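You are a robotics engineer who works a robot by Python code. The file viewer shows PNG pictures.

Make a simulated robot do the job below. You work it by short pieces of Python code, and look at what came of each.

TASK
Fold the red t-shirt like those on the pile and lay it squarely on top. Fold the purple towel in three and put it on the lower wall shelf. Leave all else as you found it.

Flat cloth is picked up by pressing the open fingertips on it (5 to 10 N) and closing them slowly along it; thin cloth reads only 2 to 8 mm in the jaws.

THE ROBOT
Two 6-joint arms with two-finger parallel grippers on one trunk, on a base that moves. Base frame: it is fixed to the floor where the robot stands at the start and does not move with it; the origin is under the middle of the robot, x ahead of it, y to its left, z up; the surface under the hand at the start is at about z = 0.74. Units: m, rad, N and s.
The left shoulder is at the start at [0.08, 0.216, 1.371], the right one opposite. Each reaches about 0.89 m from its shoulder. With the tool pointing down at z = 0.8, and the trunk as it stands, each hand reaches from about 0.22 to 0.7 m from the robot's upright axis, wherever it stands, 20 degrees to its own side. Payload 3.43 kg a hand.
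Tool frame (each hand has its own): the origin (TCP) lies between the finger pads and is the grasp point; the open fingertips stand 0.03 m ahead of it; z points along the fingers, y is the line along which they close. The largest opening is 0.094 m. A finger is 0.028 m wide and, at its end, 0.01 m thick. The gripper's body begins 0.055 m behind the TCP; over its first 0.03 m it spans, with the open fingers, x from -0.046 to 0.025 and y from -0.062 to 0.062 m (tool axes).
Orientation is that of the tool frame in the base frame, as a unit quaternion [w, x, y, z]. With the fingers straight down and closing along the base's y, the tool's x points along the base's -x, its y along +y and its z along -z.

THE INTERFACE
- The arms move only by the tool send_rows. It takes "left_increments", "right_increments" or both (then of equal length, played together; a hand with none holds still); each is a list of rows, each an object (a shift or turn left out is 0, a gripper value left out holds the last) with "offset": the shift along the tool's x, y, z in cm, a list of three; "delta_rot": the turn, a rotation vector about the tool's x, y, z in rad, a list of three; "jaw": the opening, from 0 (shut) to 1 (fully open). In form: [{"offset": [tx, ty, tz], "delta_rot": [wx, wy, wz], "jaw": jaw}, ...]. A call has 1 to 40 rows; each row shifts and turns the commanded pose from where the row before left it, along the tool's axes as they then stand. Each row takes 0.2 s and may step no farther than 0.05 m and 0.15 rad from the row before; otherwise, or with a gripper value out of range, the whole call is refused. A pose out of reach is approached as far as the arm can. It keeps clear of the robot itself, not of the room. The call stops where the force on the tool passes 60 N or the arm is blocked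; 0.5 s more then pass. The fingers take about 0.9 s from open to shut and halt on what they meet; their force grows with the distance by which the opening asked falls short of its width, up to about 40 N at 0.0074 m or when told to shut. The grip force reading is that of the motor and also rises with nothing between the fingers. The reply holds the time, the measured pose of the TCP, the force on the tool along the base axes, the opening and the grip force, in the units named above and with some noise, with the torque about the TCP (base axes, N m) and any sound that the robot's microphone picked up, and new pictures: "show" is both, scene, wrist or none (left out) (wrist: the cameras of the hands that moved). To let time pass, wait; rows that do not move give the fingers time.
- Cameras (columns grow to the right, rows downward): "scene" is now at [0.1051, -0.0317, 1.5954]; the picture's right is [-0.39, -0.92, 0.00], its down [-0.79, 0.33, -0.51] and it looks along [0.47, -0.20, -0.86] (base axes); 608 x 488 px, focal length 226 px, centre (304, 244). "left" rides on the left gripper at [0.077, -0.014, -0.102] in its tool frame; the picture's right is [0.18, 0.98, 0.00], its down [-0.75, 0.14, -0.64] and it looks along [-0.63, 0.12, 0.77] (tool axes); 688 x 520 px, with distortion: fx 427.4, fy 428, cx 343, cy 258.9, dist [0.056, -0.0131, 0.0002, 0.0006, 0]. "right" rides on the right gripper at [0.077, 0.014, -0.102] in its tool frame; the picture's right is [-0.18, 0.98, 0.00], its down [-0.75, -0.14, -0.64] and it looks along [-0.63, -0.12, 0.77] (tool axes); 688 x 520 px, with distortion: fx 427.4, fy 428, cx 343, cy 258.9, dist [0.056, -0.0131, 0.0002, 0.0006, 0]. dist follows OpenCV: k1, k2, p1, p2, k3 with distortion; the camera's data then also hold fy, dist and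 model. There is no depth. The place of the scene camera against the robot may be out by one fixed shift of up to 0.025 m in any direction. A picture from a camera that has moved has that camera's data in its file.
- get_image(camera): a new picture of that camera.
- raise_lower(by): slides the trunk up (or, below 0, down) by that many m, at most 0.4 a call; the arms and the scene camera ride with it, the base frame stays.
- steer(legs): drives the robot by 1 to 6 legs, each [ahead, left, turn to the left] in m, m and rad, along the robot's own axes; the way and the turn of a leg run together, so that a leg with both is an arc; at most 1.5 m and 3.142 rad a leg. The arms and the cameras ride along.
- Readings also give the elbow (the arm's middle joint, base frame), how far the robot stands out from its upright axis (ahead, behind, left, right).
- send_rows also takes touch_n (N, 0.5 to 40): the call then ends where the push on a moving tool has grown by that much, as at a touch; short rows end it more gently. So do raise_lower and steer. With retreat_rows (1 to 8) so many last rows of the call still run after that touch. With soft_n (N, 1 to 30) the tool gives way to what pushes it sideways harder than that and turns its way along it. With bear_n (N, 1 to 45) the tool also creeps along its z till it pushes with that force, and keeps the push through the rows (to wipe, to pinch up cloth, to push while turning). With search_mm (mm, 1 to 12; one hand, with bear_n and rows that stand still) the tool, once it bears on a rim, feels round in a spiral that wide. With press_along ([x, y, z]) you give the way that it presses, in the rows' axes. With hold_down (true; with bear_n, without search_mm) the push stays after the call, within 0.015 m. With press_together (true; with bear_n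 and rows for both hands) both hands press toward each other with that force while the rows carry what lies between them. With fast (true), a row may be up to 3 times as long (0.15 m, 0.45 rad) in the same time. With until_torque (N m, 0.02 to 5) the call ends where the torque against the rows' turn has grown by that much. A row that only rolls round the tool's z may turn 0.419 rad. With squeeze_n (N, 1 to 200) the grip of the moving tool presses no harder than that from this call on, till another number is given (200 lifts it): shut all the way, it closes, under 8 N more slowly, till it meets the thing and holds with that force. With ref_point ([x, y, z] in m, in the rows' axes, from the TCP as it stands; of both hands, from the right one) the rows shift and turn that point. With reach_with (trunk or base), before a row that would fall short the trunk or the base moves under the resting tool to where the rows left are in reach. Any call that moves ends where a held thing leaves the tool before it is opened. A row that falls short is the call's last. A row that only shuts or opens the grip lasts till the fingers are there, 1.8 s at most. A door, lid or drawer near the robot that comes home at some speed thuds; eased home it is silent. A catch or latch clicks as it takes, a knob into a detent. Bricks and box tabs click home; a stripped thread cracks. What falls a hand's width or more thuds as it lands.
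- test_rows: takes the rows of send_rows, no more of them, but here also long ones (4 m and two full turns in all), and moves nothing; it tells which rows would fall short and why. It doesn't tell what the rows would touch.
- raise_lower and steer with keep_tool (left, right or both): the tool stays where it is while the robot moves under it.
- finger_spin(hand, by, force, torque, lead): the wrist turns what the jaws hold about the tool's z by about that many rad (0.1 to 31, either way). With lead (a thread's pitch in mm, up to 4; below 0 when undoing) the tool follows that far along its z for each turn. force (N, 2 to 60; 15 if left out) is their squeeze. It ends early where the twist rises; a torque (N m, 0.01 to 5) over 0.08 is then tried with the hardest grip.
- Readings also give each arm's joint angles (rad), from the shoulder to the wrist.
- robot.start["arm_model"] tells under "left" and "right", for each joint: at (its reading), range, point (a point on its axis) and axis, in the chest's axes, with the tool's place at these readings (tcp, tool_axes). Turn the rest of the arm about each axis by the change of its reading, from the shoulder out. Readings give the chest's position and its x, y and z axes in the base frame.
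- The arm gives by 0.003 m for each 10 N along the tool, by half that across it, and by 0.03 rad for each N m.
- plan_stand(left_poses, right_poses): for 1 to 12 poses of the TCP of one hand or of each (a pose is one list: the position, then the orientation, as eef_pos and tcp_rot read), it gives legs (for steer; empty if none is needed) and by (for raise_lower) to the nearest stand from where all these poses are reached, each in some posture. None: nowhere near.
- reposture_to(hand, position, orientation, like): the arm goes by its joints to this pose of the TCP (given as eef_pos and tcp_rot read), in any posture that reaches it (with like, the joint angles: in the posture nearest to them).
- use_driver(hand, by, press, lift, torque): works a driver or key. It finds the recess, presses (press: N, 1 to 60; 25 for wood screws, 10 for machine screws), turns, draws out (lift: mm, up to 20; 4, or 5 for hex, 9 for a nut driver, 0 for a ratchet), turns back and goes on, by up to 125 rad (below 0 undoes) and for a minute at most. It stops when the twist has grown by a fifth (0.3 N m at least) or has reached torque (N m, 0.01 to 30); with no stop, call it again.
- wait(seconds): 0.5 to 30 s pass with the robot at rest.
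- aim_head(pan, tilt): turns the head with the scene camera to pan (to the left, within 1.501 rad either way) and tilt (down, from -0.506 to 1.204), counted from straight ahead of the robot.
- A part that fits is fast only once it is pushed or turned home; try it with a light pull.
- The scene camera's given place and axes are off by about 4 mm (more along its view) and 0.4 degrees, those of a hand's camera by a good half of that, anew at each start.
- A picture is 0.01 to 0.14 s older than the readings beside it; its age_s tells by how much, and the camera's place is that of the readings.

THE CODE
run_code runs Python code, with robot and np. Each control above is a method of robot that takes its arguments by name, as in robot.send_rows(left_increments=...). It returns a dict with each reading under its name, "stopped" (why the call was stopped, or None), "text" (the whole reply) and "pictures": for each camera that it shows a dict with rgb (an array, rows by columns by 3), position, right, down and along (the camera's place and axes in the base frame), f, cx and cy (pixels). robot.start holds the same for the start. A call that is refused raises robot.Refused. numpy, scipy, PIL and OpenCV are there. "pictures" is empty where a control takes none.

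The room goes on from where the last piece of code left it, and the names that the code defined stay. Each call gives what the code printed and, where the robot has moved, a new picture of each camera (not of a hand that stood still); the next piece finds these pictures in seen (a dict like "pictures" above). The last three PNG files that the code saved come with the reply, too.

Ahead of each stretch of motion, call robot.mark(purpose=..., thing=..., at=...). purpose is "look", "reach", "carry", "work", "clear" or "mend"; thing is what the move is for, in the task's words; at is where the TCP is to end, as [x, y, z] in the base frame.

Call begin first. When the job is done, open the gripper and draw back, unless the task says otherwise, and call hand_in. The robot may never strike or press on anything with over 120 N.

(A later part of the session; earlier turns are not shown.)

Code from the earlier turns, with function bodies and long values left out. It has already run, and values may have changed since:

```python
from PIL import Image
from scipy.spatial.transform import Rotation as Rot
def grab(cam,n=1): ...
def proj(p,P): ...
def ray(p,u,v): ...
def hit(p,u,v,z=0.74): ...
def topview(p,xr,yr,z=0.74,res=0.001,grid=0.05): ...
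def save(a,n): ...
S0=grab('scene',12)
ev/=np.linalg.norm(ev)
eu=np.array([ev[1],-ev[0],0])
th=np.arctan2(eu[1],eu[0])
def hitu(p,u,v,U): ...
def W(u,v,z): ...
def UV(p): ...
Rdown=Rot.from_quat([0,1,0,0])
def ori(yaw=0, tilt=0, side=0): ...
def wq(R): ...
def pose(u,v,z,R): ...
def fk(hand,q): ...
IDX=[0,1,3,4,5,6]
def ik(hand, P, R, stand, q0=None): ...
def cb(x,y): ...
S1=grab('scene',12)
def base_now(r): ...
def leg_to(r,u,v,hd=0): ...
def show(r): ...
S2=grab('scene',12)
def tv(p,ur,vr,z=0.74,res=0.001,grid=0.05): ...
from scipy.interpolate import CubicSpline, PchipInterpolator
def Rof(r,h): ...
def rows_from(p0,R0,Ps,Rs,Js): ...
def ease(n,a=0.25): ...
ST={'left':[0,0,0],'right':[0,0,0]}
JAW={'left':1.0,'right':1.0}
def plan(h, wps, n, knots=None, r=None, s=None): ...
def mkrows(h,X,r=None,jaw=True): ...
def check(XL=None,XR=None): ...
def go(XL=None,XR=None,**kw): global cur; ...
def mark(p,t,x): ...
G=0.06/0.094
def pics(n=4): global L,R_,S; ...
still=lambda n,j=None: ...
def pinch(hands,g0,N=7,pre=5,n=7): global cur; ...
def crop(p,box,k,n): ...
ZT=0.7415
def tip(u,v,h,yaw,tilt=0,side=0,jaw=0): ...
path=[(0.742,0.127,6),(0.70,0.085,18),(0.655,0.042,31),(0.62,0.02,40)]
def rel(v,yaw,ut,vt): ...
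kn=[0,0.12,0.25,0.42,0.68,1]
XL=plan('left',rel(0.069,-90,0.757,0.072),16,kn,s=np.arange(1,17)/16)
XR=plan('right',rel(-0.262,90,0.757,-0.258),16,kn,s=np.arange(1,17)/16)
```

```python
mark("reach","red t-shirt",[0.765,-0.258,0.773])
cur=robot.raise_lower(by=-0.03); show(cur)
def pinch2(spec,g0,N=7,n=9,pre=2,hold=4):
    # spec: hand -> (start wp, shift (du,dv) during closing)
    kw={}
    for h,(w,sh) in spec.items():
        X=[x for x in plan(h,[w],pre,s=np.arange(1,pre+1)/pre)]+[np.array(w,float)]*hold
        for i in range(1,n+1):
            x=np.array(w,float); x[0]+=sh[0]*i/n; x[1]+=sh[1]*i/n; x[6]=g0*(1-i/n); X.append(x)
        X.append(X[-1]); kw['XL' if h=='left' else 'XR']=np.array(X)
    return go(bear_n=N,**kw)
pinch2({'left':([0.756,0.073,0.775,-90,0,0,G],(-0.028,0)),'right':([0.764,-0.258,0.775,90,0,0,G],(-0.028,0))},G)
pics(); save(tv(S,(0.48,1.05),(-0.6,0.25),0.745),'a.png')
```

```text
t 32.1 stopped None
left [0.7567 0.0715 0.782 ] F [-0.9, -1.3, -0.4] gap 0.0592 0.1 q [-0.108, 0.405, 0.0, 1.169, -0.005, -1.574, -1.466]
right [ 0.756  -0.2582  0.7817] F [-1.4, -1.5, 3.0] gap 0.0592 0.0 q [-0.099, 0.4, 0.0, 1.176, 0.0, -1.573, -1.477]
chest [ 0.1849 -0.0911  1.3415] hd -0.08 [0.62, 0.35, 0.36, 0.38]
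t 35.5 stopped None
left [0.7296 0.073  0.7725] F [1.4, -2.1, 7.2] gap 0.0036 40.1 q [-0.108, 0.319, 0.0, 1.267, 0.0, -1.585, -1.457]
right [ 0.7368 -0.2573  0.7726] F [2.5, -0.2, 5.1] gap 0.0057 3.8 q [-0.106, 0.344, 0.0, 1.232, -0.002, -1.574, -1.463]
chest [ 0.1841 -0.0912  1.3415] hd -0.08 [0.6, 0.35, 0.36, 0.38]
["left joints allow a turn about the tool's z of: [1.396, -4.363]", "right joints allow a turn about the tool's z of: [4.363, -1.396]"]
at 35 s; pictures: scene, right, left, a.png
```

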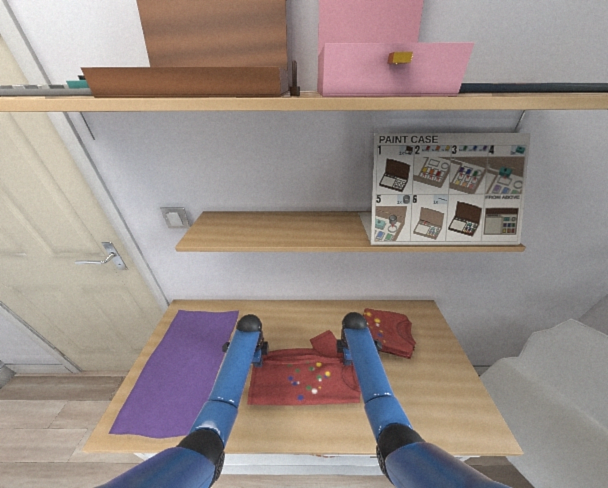

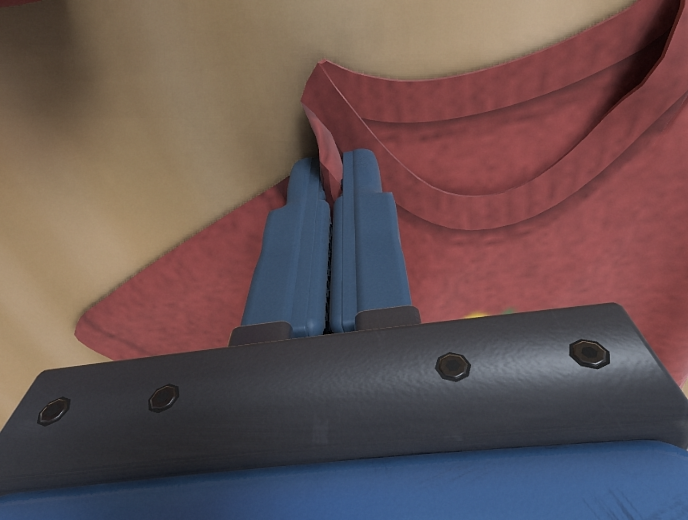

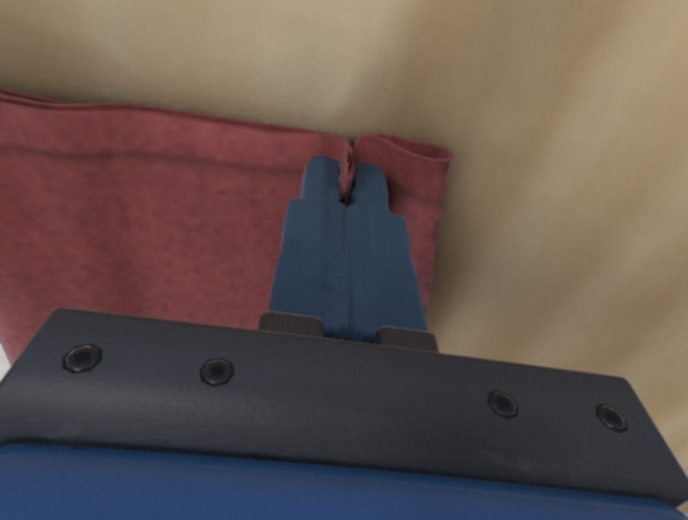

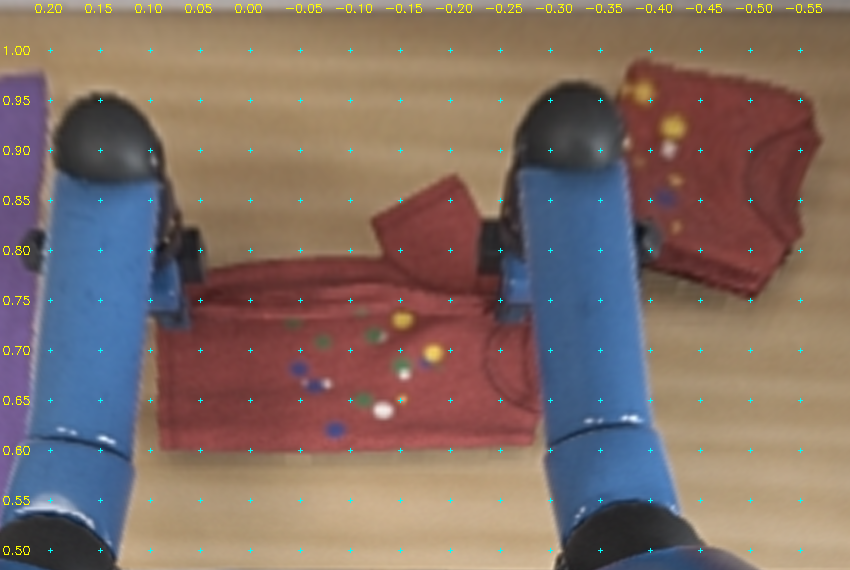

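```python
mark("work","red t-shirt",tip(0.625,-0.2573,0.135,90,10))
cur=robot.send_rows(right_increments=[{'jaw':0.0}]); show(cur)
if cur['right_finger_force']>25:
    path=[(0.715,0.045,0),(0.68,0.092,3),(0.618,0.135,11)]
    XL=plan('left',[tip(u,0.073,h,-90,t) for u,h,t in path],11)
    XR=plan('right',[tip(u+0.006,-0.2573,h,90,t) for u,h,t in path],11)
    check(XL,XR)
    go(XL,XR)
    pics(); crop(S,(220,300,430,470),5,'a.png')
```

```text
t 35.7 stopped None
left [0.7298 0.0729 0.7725] F [1.0, -2.1, 7.2] gap 0.0036 40.0 q [-0.108, 0.319, 0.0, 1.267, 0.0, -1.585, -1.457]
right [ 0.7369 -0.2572  0.7726] F [2.2, -0.3, 6.0] gap 0.0057 3.8 q [-0.106, 0.344, 0.0, 1.232, -0.002, -1.574, -1.463]
chest [ 0.1844 -0.0912  1.3415] hd -0.08 [0.6, 0.35, 0.36, 0.38]
["right joints allow a turn about the tool's z of: [4.363, -1.396]"]
at 36 s; pictures: scene
```

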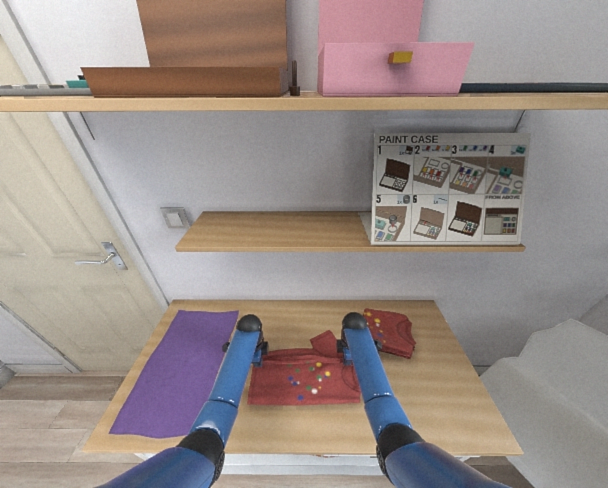

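```python
cur=robot.wait(seconds=0.8); show(cur)
```

```text
t 36.5 stopped None
left [0.7298 0.0729 0.7725] F [1.1, -2.1, 7.1] gap 0.0036 39.9 q [-0.108, 0.321, 0.0, 1.267, 0.0, -1.585, -1.457]
right [ 0.7369 -0.2573  0.7726] F [2.6, -0.2, 5.6] gap 0.0057 3.7 q [-0.106, 0.344, 0.0, 1.23, -0.002, -1.574, -1.463]
chest [ 0.1843 -0.0912  1.3415] hd -0.08 [0.6, 0.35, 0.36, 0.38]
at 37 s; pictures: scene
```

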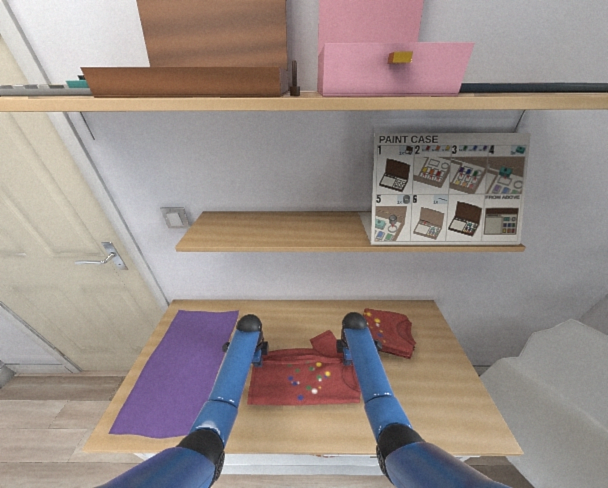

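```python
mark("mend","red t-shirt",[0.737,-0.2573,0.7726])
cur=robot.send_rows(right_increments=[{'jaw':0.11},{'jaw':0.0}]); show(cur)
```

```text
t 47.2 stopped None
left [0.7296 0.0729 0.7725] F [1.5, -1.5, 7.0] gap 0.0036 39.9 q [-0.11, 0.316, 0.0, 1.272, 0.0, -1.581, -1.456]
right [ 0.7369 -0.2571  0.7732] F [0.2, 0.5, 3.0] gap 0.0043 12.9 q [-0.106, 0.344, 0.0, 1.234, 0.0, -1.576, -1.464]
chest [ 0.1845 -0.0912  1.3415] hd -0.08 [0.6, 0.35, 0.36, 0.38]
["right joints allow a turn about the tool's z of: [4.363, -1.396]"]
at 47 s; pictures: scene
```

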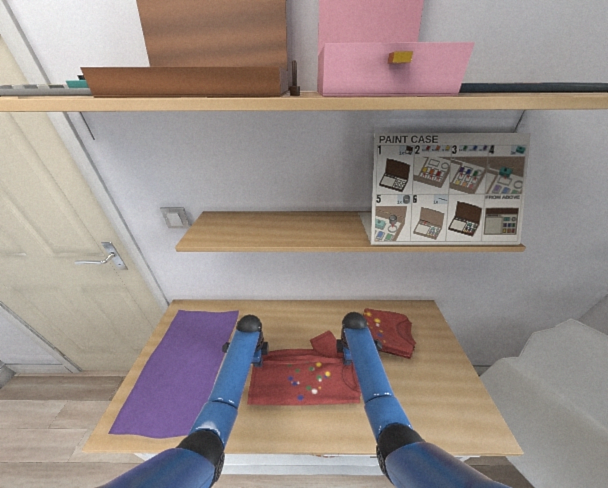

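```python
print(cur['text'])
pics(); crop(R_,(220,40,450,270),4,'a.png'); crop(L,(230,90,470,270),4,'b.png')
```

```text
time_s: 47.2
left_eef_pos: [0.7251, -0.1087, 0.7725]
left_tcp_rot: [0.003, 0.788, 0.616, 0.002]
left_force: [1.5, -1.5, 7.0]
left_mean force: [1.34, -1.51, 7.05]
left_moment: [0.12, -0.27, 0.01]
left_finger_gap: 0.0036
left_finger_force: 39.9
left_joint angles: [-0.11, 0.316, 0.0, 1.272, 0.0, -1.581, -1.456]
left_elbow: [0.426, 0.004, 1.009]
right_eef_pos: [0.6511, -0.4304, 0.7732]
right_tcp_rot: [0.001, -0.613, 0.79, -0.001]
right_force: [0.2, 0.5, 3.0]
right_mean force: [0.44, 0.13, 3.03]
right_moment: [-0.09, 0.11, 0.13]
right_finger_gap: 0.0043
right_finger_force: 12.9
right_joint angles: [-0.106, 0.344, 0.0, 1.234, 0.0, -1.576, -1.464]
right_elbow: [0.337, -0.385, 1.013]
right joints allow a turn about the tool's z of: [4.363, -1.396]
trunk travel left (down, up): [-0.673, 0.167]
robot x, y, heading: [0.1555, -0.1328, -0.25]
stands out: [0.6, 0.35, 0.36, 0.38]
chest position: [0.1564, -0.1338, 1.3415]
chest axes: [[0.969, -0.2471, 0.0003], [0.2471, 0.969, 0.0001], [-0.0003, 0.0, 1.0]]
head pan, tilt: [0.0, 0.62]
at 47 s; pictures: a.png, b.png
```

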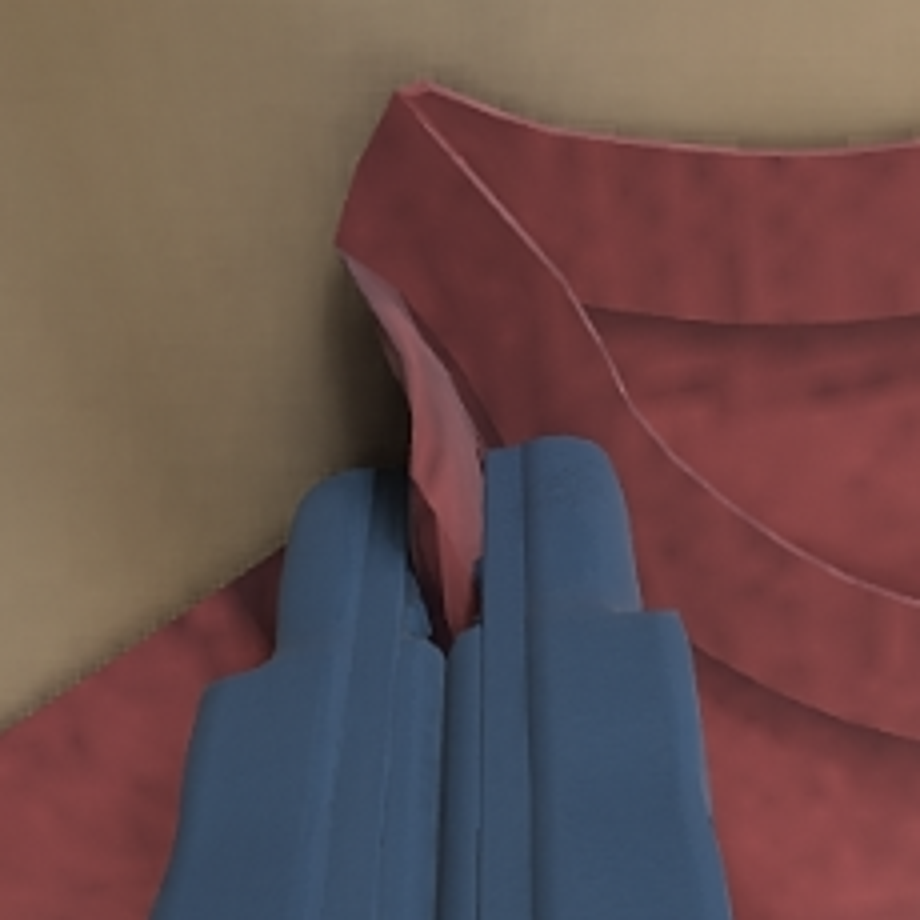

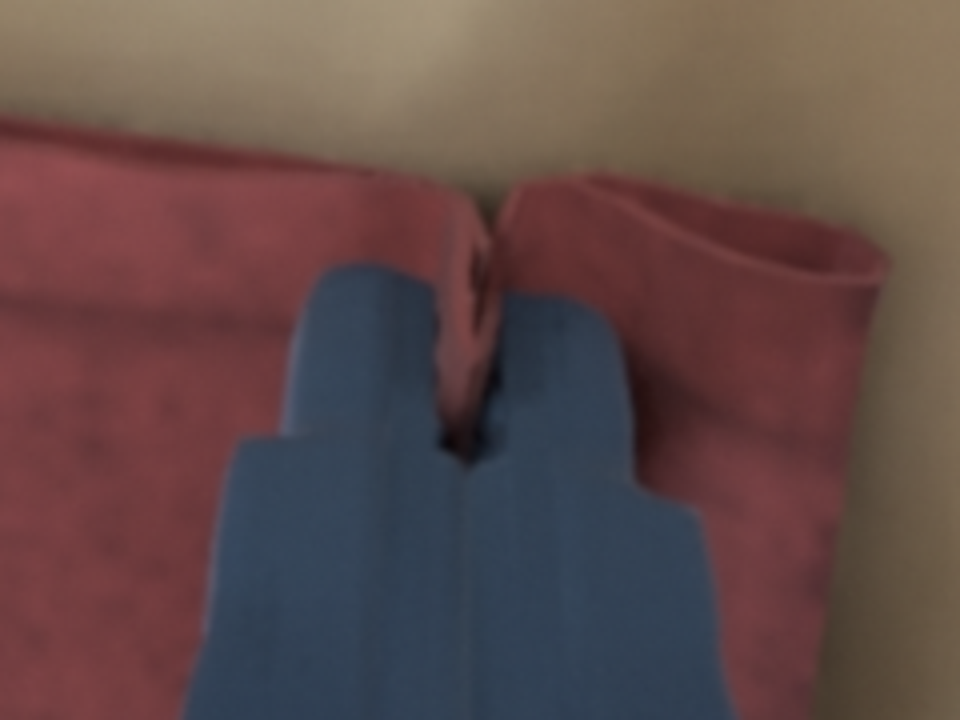

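```python
path=[(0.715,0.045,0),(0.68,0.092,3),(0.618,0.135,11)]
XL=plan('left',[tip(u,0.073,h,-90,t) for u,h,t in path],11)
XR=plan('right',[tip(u+0.006,-0.2573,h,90,t) for u,h,t in path],11)
check(XL,XR)
mark("work","red t-shirt",XR[-1])
go(XL,XR)
pics(); crop(S,(220,300,430,470),5,'a.png')
```

```text
left_increments 11 max step 2.1 0.039
right_increments 11 max step 2.09 0.038
every row is in reach
t 49.9 stopped None
left [0.611  0.0739 0.9037] F [-0.2, -1.5, 0.6] gap 0.0036 39.4 q [-0.157, -0.047, 0.0, 2.145, -0.024, -1.918, -1.424]
right [ 0.6177 -0.2576  0.9035] F [0.2, -0.4, 2.4] gap 0.0043 13.0 q [-0.161, -0.03, 0.0, 2.124, -0.038, -1.916, -1.426]
chest [ 0.1851 -0.0911  1.3415] hd -0.08 [0.47, 0.35, 0.36, 0.38]
["left joints allow a turn about the tool's z of: [1.571, -4.363]", "right joints allow a turn about the tool's z of: [4.363, -1.571]"]
at 51 s; pictures: scene, right, left, a.png
```

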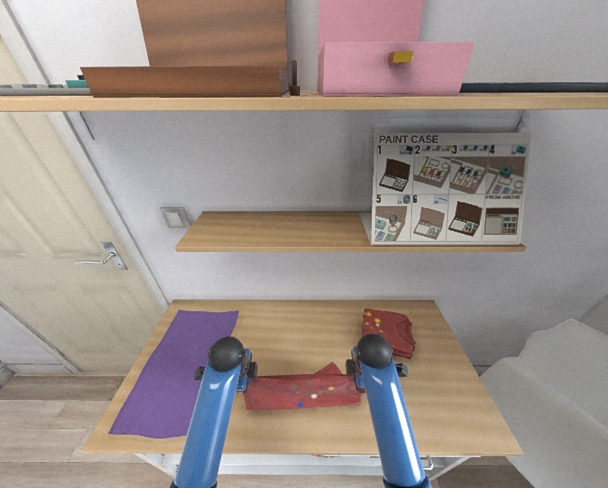

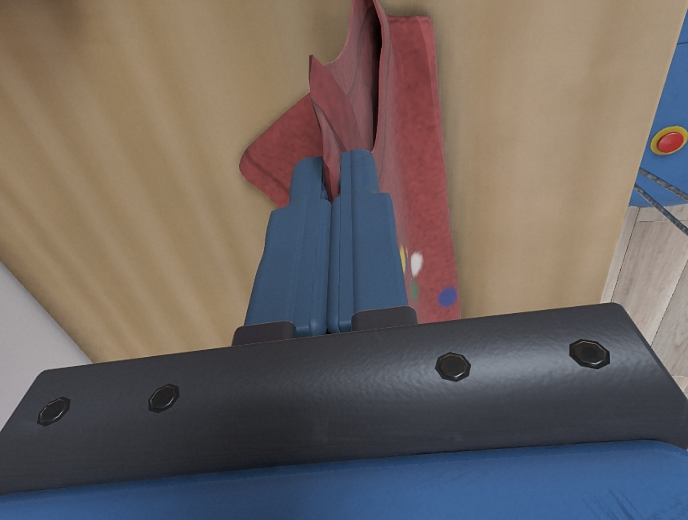

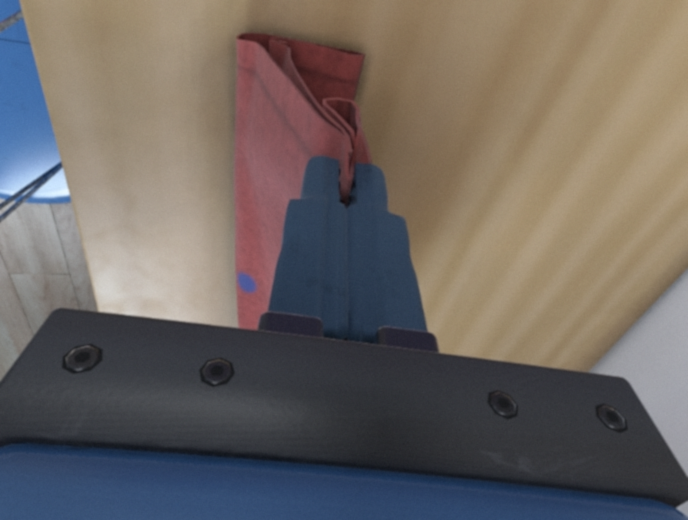

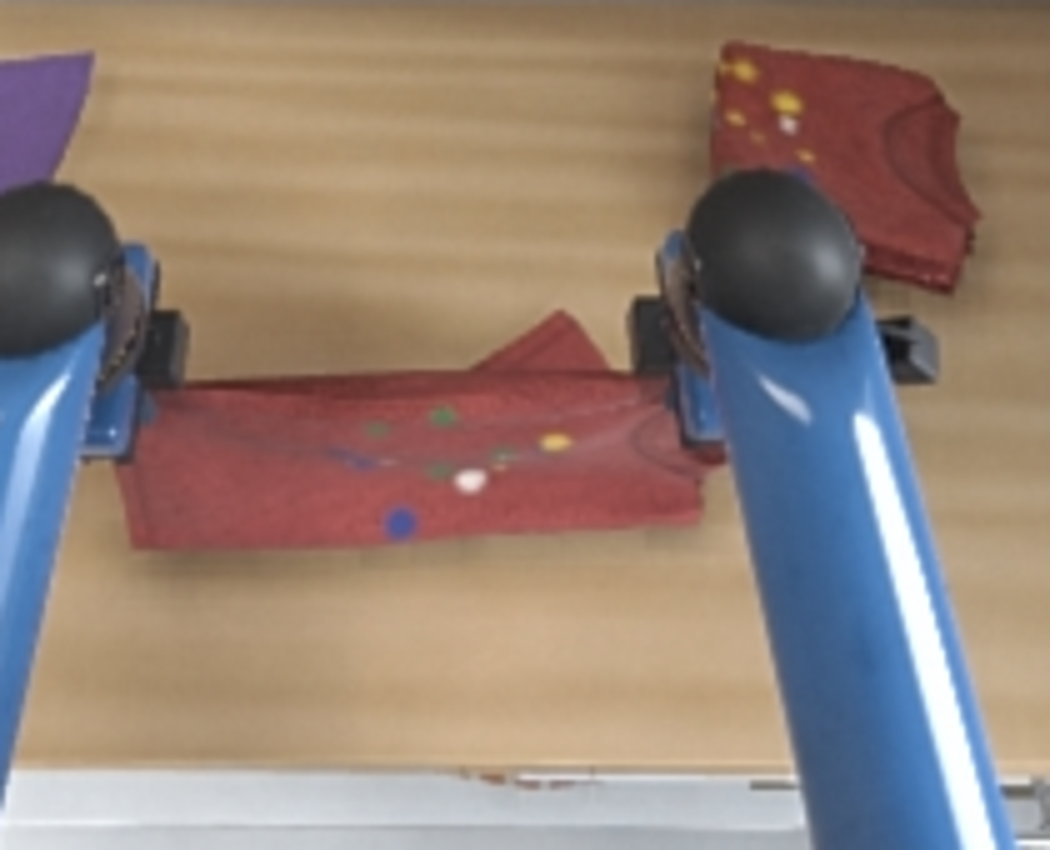

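```python
print('sleeve tip',UV(hit(R_,239,166,0.745)).round(3),UV(hit(S,220+563/5-.5,300+311/5-.5,0.745)).round(3))
print('first fold hem',UV(hit(L,237,38,0.75)).round(3),UV(hit(S,220+133/5-.5,300+548/5-.5,0.75)).round(3),'flap edge',UV(hit(L,364,55,0.744)).round(3))
print('first fold shoulder',UV(hit(R_,430,17,0.75)).round(3),UV(hit(S,220+700/5-.5,300+522/5-.5,0.75)).round(3))
print('mid',UV(hit(R_,459,300,0.75)).round(3),UV(hit(L,237,300,0.75)).round(3))
crop(R_,(220,0,480,260),4,'a.png'); crop(L,(210,10,450,250),4,'b.png')
```

```text
sleeve tip [ 0.736 -0.205  0.745] [ 0.739 -0.205  0.745]
first fold hem [0.582 0.084 0.75 ] [0.585 0.088 0.75 ] flap edge [0.652 0.083 0.744]
first fold shoulder [ 0.597 -0.28   0.75 ] [ 0.599 -0.28   0.75 ]
mid [ 0.585 -0.075  0.75 ] [ 0.586 -0.114  0.75 ]
at 51 s; pictures: a.png, b.png
```

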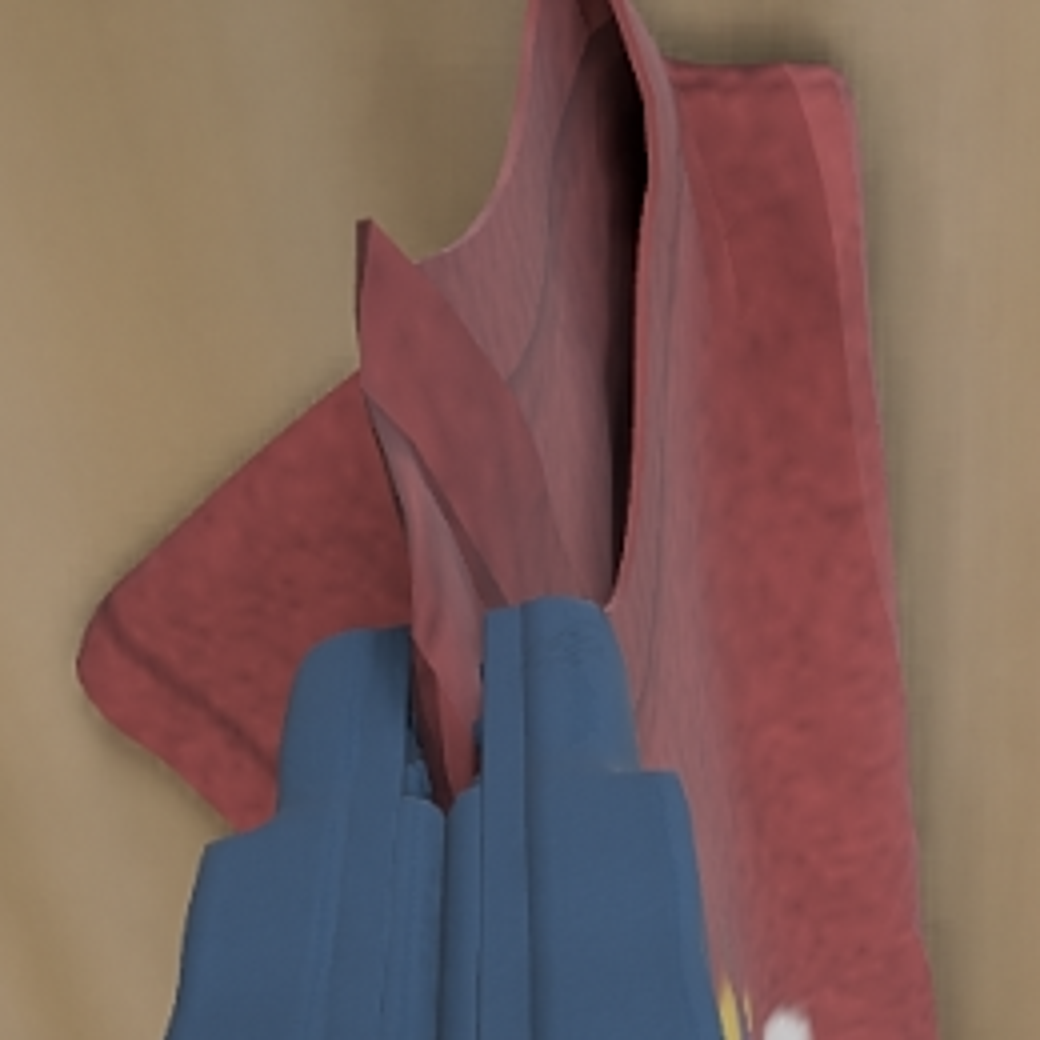

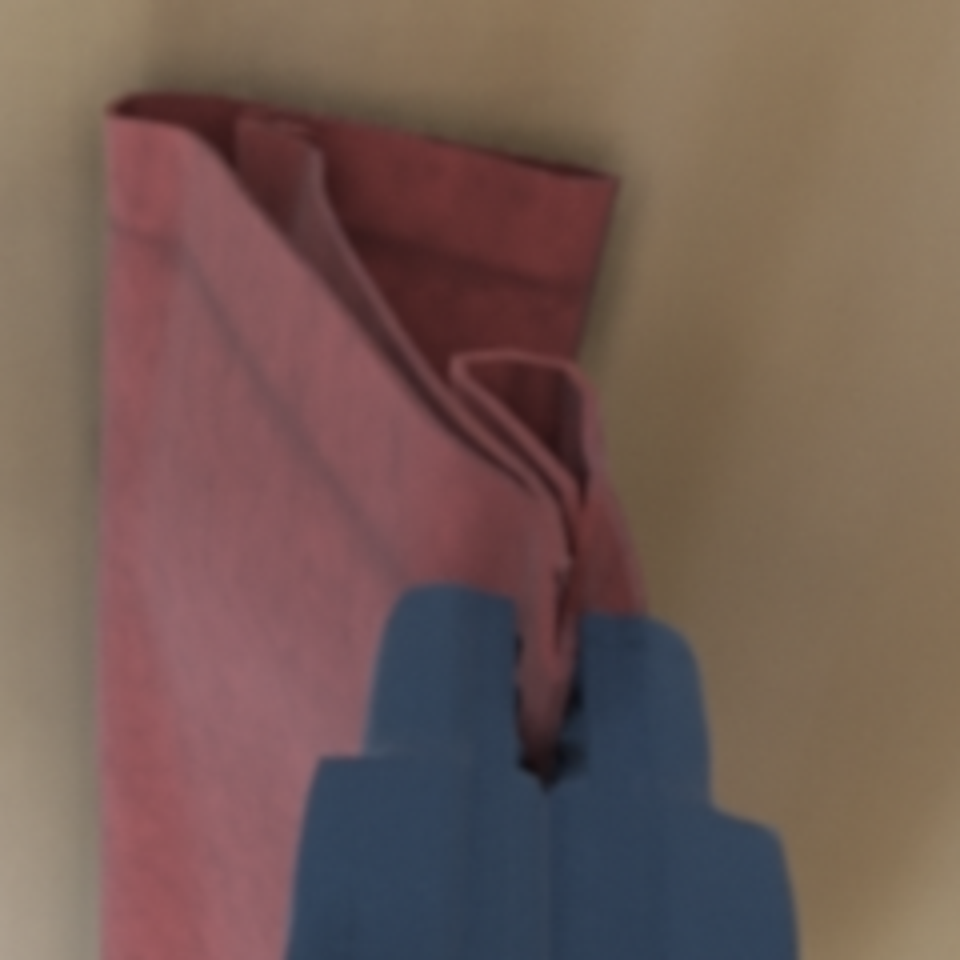

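```python
path=[(0.642,0.121,4),(0.68,0.082,-7),(0.706,0.044,-17),(0.721,0.019,-24)]
XL=plan('left',[tip(u,0.073,h,-90,t) for u,h,t in path],14)
XR=plan('right',[tip(u+0.009,-0.2573,h,90,t) for u,h,t in path],14)
check(XL,XR)
t=robot.test_rows(left_increments=mkrows('left',XL),right_increments=mkrows('right',XR))['text']
if 'every row' in t:
    mark("work","red t-shirt",XR[-1])
    go(XL,XR)
    pics(); crop(S,(220,300,430,470),5,'a.png')
```

```text
left_increments 14 max step 1.55 0.055
right_increments 14 max step 1.57 0.055
every row is in reach
t 54.2 stopped None
left [0.735  0.0739 0.7879] F [0.6, -0.9, 2.4] gap 0.0036 40.7 q [-0.091, 0.656, 0.0, 0.709, 0.037, -1.775, -1.475]
right [ 0.7432 -0.2569  0.7882] F [-1.2, -2.8, 4.1] gap 0.0042 12.3 q [-0.087, 0.714, 0.0, 0.602, 0.042, -1.73, -1.491]
chest [ 0.1852 -0.091   1.3415] hd -0.08 [0.69, 0.35, 0.36, 0.38]
["left joints allow a turn about the tool's z of: [1.396, -4.363]", "right joints allow a turn about the tool's z of: [4.363, -1.396]"]
at 54 s; pictures: scene, right, left, a.png
```

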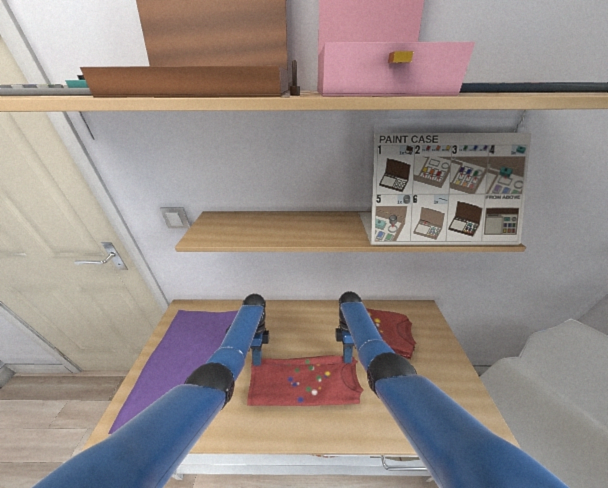

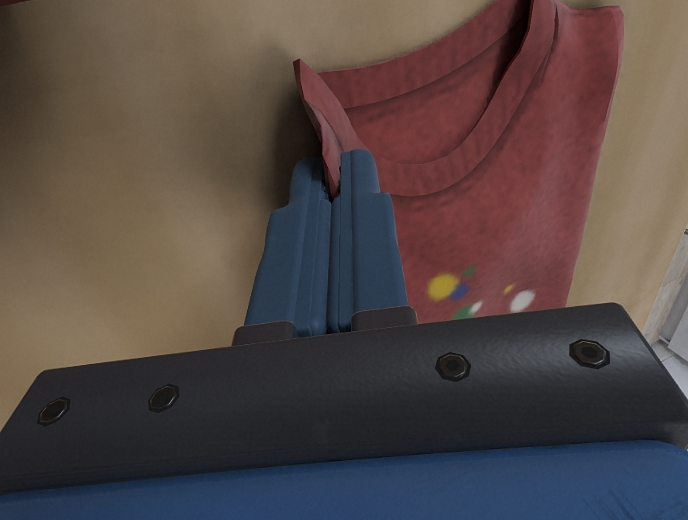

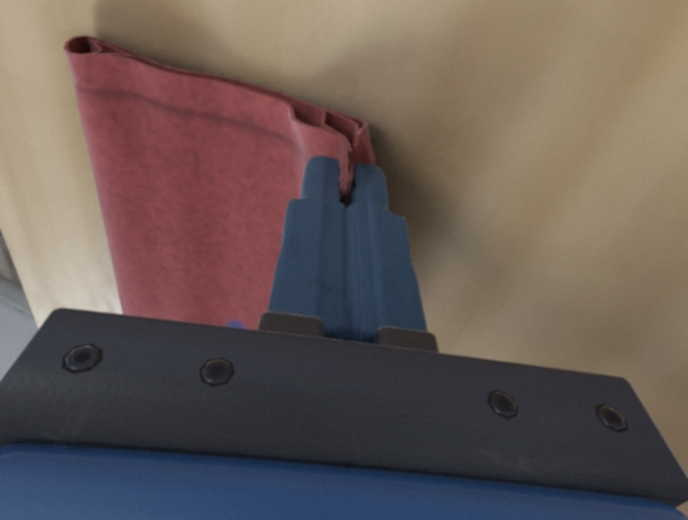

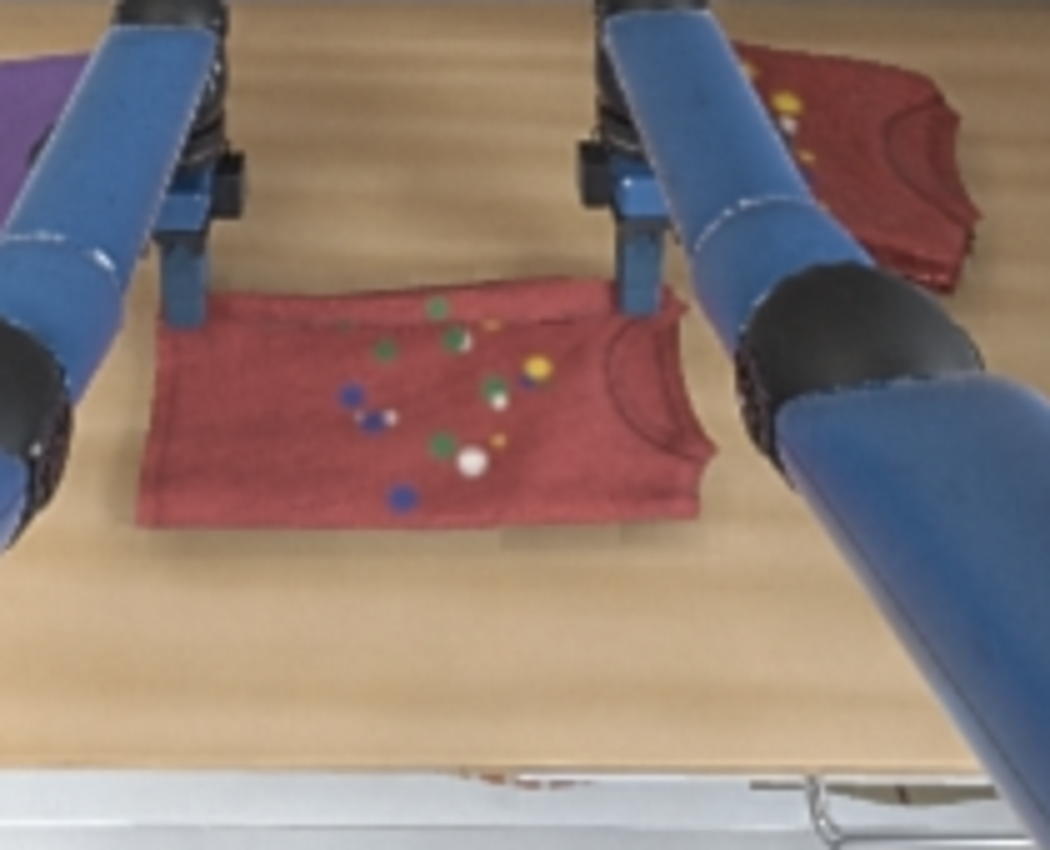

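```python
def fix(p,hd):
    q=dict(p); q['position']=p['position']+Rot.from_euler('z',hd).apply([-0.022,-0.007,0]); return q
S0c,S1c,S2c=fix(S0,0),fix(S1,0),fix(S2,th)
def tri(obs):
    A=np.zeros((3,3));b=np.zeros(3)
    for p,u,v in obs:
        d=ray(p,u,v); M=np.eye(3)-np.outer(d,d); A+=M; b+=M@p['position']
    X=np.linalg.solve(A,b); return UV(X).round(3),[np.round(proj(p,X)-[u,v],1) for p,u,v in obs]
def cr(p,cx,cy,w=20,k=12):
    a=np.array(Image.fromarray(p['rgb'][cy-w:cy+w,cx-w:cx+w]).resize((2*w*k,2*w*k),Image.BICUBIC)); return a
save(np.vstack([np.hstack([cr(S0c,180,105),cr(S1c,295,210),cr(S2c,190,248)]),np.hstack([cr(S0c,182,85),cr(S1c,302,198),cr(S2c,205,222)])]),'a.png')
save(np.hstack([tv(S2c,(0.72,1.02),(-0.6,-0.3),0.785,0.0005,0.02),tv(S,(0.72,1.02),(-0.6,-0.3),0.785,0.0005,0.02)]),'b.png')
```

```text
at 54 s; pictures: a.png, b.png
```

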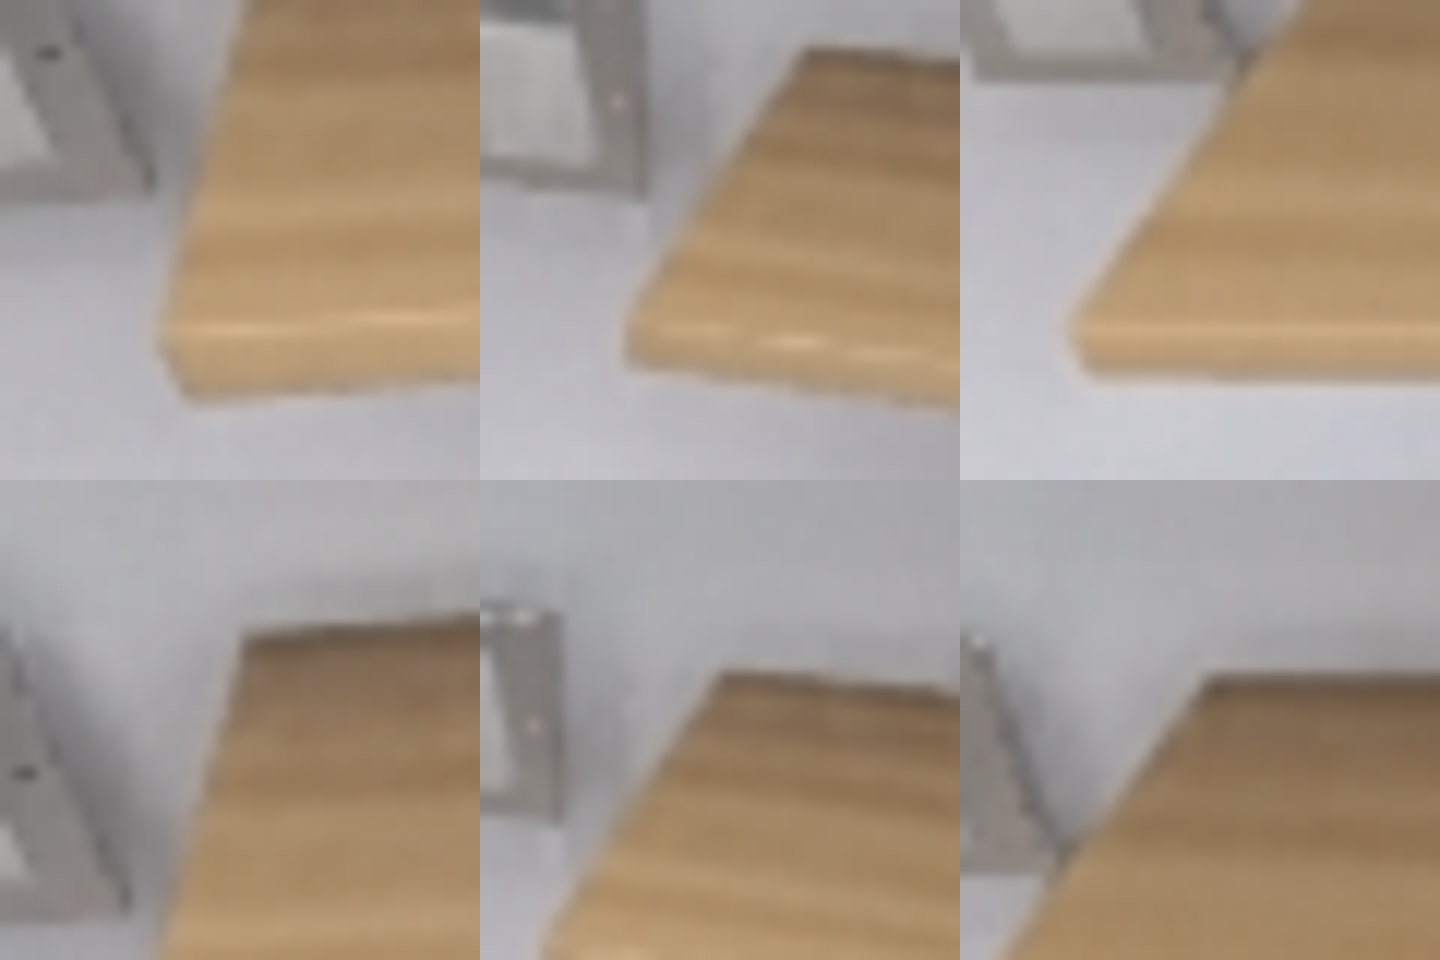

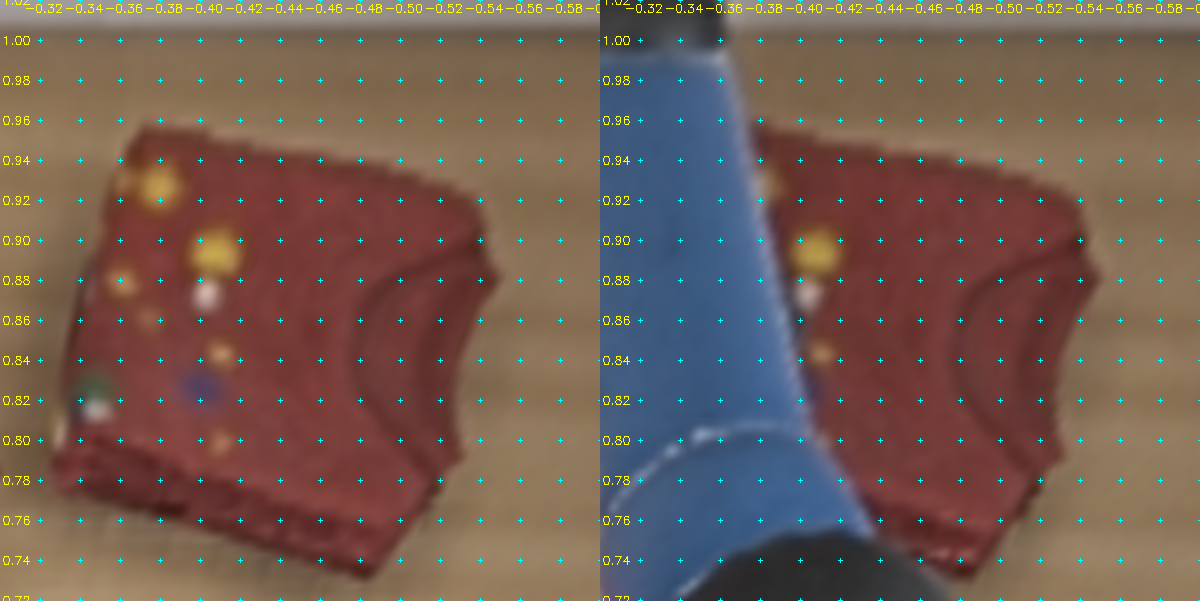

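```python
def px(cx,cy,x,y,col,row,w=20,k=12): return (cx-w+(x-480*col)/k-.5, cy-w+(y-480*row)/k-.5)
print('front top',tri([(S0c,*px(180,105,160,335,0,0)),(S1c,*px(295,210,627,322,1,0)),(S2c,*px(190,248,1068,328,2,0))]))
print('front bot',tri([(S0c,*px(180,105,188,404,0,0)),(S1c,*px(295,210,627,364,1,0)),(S2c,*px(190,248,1088,379,2,0))]))
print('back top',tri([(S0c,*px(182,85,243,632,0,1)),(S1c,*px(302,198,722,671,1,1)),(S2c,*px(205,222,1208,677,2,1))]))
```

```text
front top (array([0.817, 0.266, 1.228]), [array([-1.4, -1.4]), array([0.2, 1. ]), array([0.6, 0.1])])
front bot (array([0.819, 0.268, 1.21 ]), [array([-1.3, -1.6]), array([0.1, 1.2]), array([ 0.5, -0. ])])
back top (array([1.038, 0.267, 1.227]), [array([-1.1, -1.3]), array([0.1, 0.7]), array([0.5, 0.1])])
at 54 s; pictures: none, as the robot has not moved
```

```python
def ori(yaw=0,tilt=0,side=0,gy=0):
    return Rot.from_euler('z',th+np.radians(gy))*Rot.from_euler('x',np.radians(side))*Rot.from_euler('y',-np.radians(tilt))*Rot.from_euler('z',np.radians(yaw))*Rdown
GY={'left':0.0,'right':0.0}
def tip(u,v,h,yaw,tilt=0,side=0,jaw=0,gy=0):
    p=UV(W(u,v,ZT+h)-0.03*ori(yaw,tilt,side,gy).apply([0,0,1])); return [p[0],p[1],p[2],yaw,tilt,side,jaw,gy]
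def Rx_(x): return ori(x[3],x[4],x[5],x[7])
def plan(h,wps,n,knots=None,r=None,s=None,start=None):
    r=r or cur
    A=np.array([list(start) if start is not None else list(UV(r[h+'_eef_pos']))+ST[h]+[JAW[h],GY[h]]]+[list(w) for w in wps],float)
    if knots is None:
        d=np.linalg.norm(np.diff(A[:,:3],axis=0),axis=1)+1e-3; knots=np.r_[0,np.cumsum(d)]/d.sum()
    return PchipInterpolator(knots,A,axis=0)(ease(n) if s is None else s)
def mkrows(h,X,r=None,jaw=True):
    r=r or cur
    return rows_from(r[h+'_eef_pos'],Rof(r,h),[W(*x[:3]) for x in X],[Rx_(x) for x in X],[x[6] if jaw else None for x in X])
def go(XL=None,XR=None,**kw):
    global cur
    if XL is not None: kw['left_increments']=mkrows('left',XL)
    if XR is not None: kw['right_increments']=mkrows('right',XR)
    cur=robot.send_rows(**kw)
    for h,X in (('left',XL),('right',XR)):
        if X is not None: ST[h]=list(X[-1,3:6]); JAW[h]=float(X[-1,6]); GY[h]=float(X[-1,7])
    show(cur); return cur
def boxpts(lo,hi,st=0.008):
    g=np.stack(np.meshgrid(*[np.linspace(a,b,max(2,int((b-a)/st)+1)) for a,b in zip(lo,hi)],indexing='ij'),-1).reshape(-1,3)
    return g[((g==np.array(lo))|(g==np.array(hi))).any(1)]
def sph(c,r,n=150):
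    i=np.arange(n)+.5; ph=np.arccos(1-2*i/n); t=np.pi*(1+5**.5)*i
    return np.array(c)+r*np.stack([np.cos(t)*np.sin(ph),np.sin(t)*np.sin(ph),np.cos(ph)],1)
def handpts(h,x,stand,q0=None):
    g=x[6]*0.047; cy=-0.014 if h=='left' else 0.014
    P=[boxpts((-.014,-g-.012,-.055),(.014,g+.012,.03)),boxpts((-.046,-.062,-.085),(.025,.062,-.055)),boxpts((-.04,-.035,-.135),(.03,.035,-.085)),sph((.084,cy,-.111),0.03)]
    P+=[sph((0,0,z),0.036,80) for z in (-.15,-.17,-.19)]+[sph((0,0,-.205),0.04)]
    P=np.vstack(P); Pw=Rx_(x).apply(P)+W(*x[:3]); Pu=np.stack([Pw@eu,Pw@ev,Pw[:,2]],1)
    q,e,pts=ik(h,W(*x[:3]),Rx_(x),stand,q0)
    arm=[sph(pts[4]+(pts[5]-pts[4])*t,0.036,60) for t in np.linspace(0,1,10)]+[sph(pts[3],0.05)]
    return np.vstack([Pu]+arm),q,e,len(boxpts((-.014,-g-.012,-.055),(.014,g+.012,.03)))
from scipy.spatial import cKDTree
def dbox(P,lo,hi): return np.linalg.norm(np.maximum(0,np.maximum(np.array(lo)-P,P-np.array(hi))),axis=1).min()
SHELF=((0.817,-0.75,1.203),(1.05,0.267,1.228)); TABLE=((0.482,-0.73,0.70),(1.05,0.55,0.74)); UPPER=((0.70,-0.9,1.53),(1.05,0.5,1.6))
def clear(XL,XR,stand,step=1):
    ql=np.array(cur['left_joint angles']); qr=np.array(cur['right_joint angles'])
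    for i in range(len(XL)):
        A,ql,el,na=handpts('left',XL[i],stand,ql); B,qr,er,nb=handpts('right',XR[i],stand,qr)
        if i%step==0 or i==len(XL)-1:
            print(i,'hh %.3f shelf %.3f %.3f table %.3f %.3f err %.3f %.3f'%(cKDTree(A).query(B)[0].min(),dbox(A,*SHELF),dbox(B,*SHELF),dbox(A[na:],*TABLE),dbox(B[nb:],*TABLE),el,er),ql[IDX].round(2),qr[IDX].round(2))
G2=0.07/0.094; VM=-0.098; TF,TN=33,50
kn=[0,0.1,0.2,0.34,0.68,1]
XL=plan('left',[tip(0.731,0.073,0.021,-90,-23,0,0.3),tip(0.742,0.073,0.034,-90,-20,0,0.33),tip(0.752,0.065,0.066,-98,-12,0,0.45),tip(0.76,-0.02,0.085,-142,13,0,0.62),tip(0.746,VM,0.04,-180,TF,0,G2)],22,kn,s=np.arange(1,23)/22)
XR=plan('right',[tip(0.740,-0.257,0.021,90,-23,0,0.3),tip(0.751,-0.257,0.034,90,-20,0,0.33),tip(0.755,-0.255,0.066,84,-8,0,0.45),tip(0.675,-0.19,0.085,41,23,0,0.62),tip(0.628,VM,0.043,0,TN,0,G2)],22,kn,s=np.arange(1,23)/22)
check(XL,XR)
stand=(0.185,-0.091,0,1.3415)
clear(XL,XR,stand,3)
```

```text
left_increments 22 max step 1.63 0.132
right_increments 22 max step 2.01 0.139
every row is in reach
0 hh 0.238 shelf 0.185 0.179 table 0.074 0.074 err 0.000 0.000 [-0.09  0.68  0.66  0.04 -1.76 -1.48] [-0.09  0.74  0.55  0.04 -1.71 -1.49]
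3 hh 0.238 shelf 0.171 0.168 table 0.090 0.090 err 0.000 0.000 [-0.09  0.67  0.74  0.03 -1.77 -1.48] [-0.09  0.72  0.63  0.03 -1.72 -1.48]
6 hh 0.228 shelf 0.131 0.129 table 0.132 0.137 err 0.000 0.000 [-0.11  0.56  1.06  0.03 -1.85 -1.57] [-0.1   0.52  1.13  0.02 -1.83 -1.39]
9 hh 0.187 shelf 0.119 0.135 table 0.157 0.158 err 0.000 0.000 [-0.16  0.46  1.28  0.01 -1.81 -1.76] [-0.14  0.33  1.48 -0.01 -1.77 -1.14]
12 hh 0.122 shelf 0.129 0.196 table 0.160 0.149 err 0.000 0.000 [-0.25  0.37  1.45 -0.03 -1.7  -2.02] [-0.25  0.09  1.8  -0.06 -1.64 -0.7 ]
15 hh 0.076 shelf 0.155 0.268 table 0.147 0.136 err 0.000 0.000 [-0.35  0.3   1.53 -0.1  -1.56 -2.24] [-0.41 -0.08  1.95 -0.18 -1.43 -0.22]
18 hh 0.051 shelf 0.202 0.327 table 0.121 0.099 err 0.000 0.000 [-0.45  0.22  1.55 -0.19 -1.38 -2.42] [-0.62 -0.19  1.93 -0.4  -1.19  0.36]
21 hh 0.017 shelf 0.239 0.396 table 0.088 0.043 err 0.000 0.000 [-0.56  0.17  1.48 -0.32 -1.17 -2.52] [-0.85 -0.21  1.76 -0.74 -1.02  1.07]
at 54 s; pictures: scene
```

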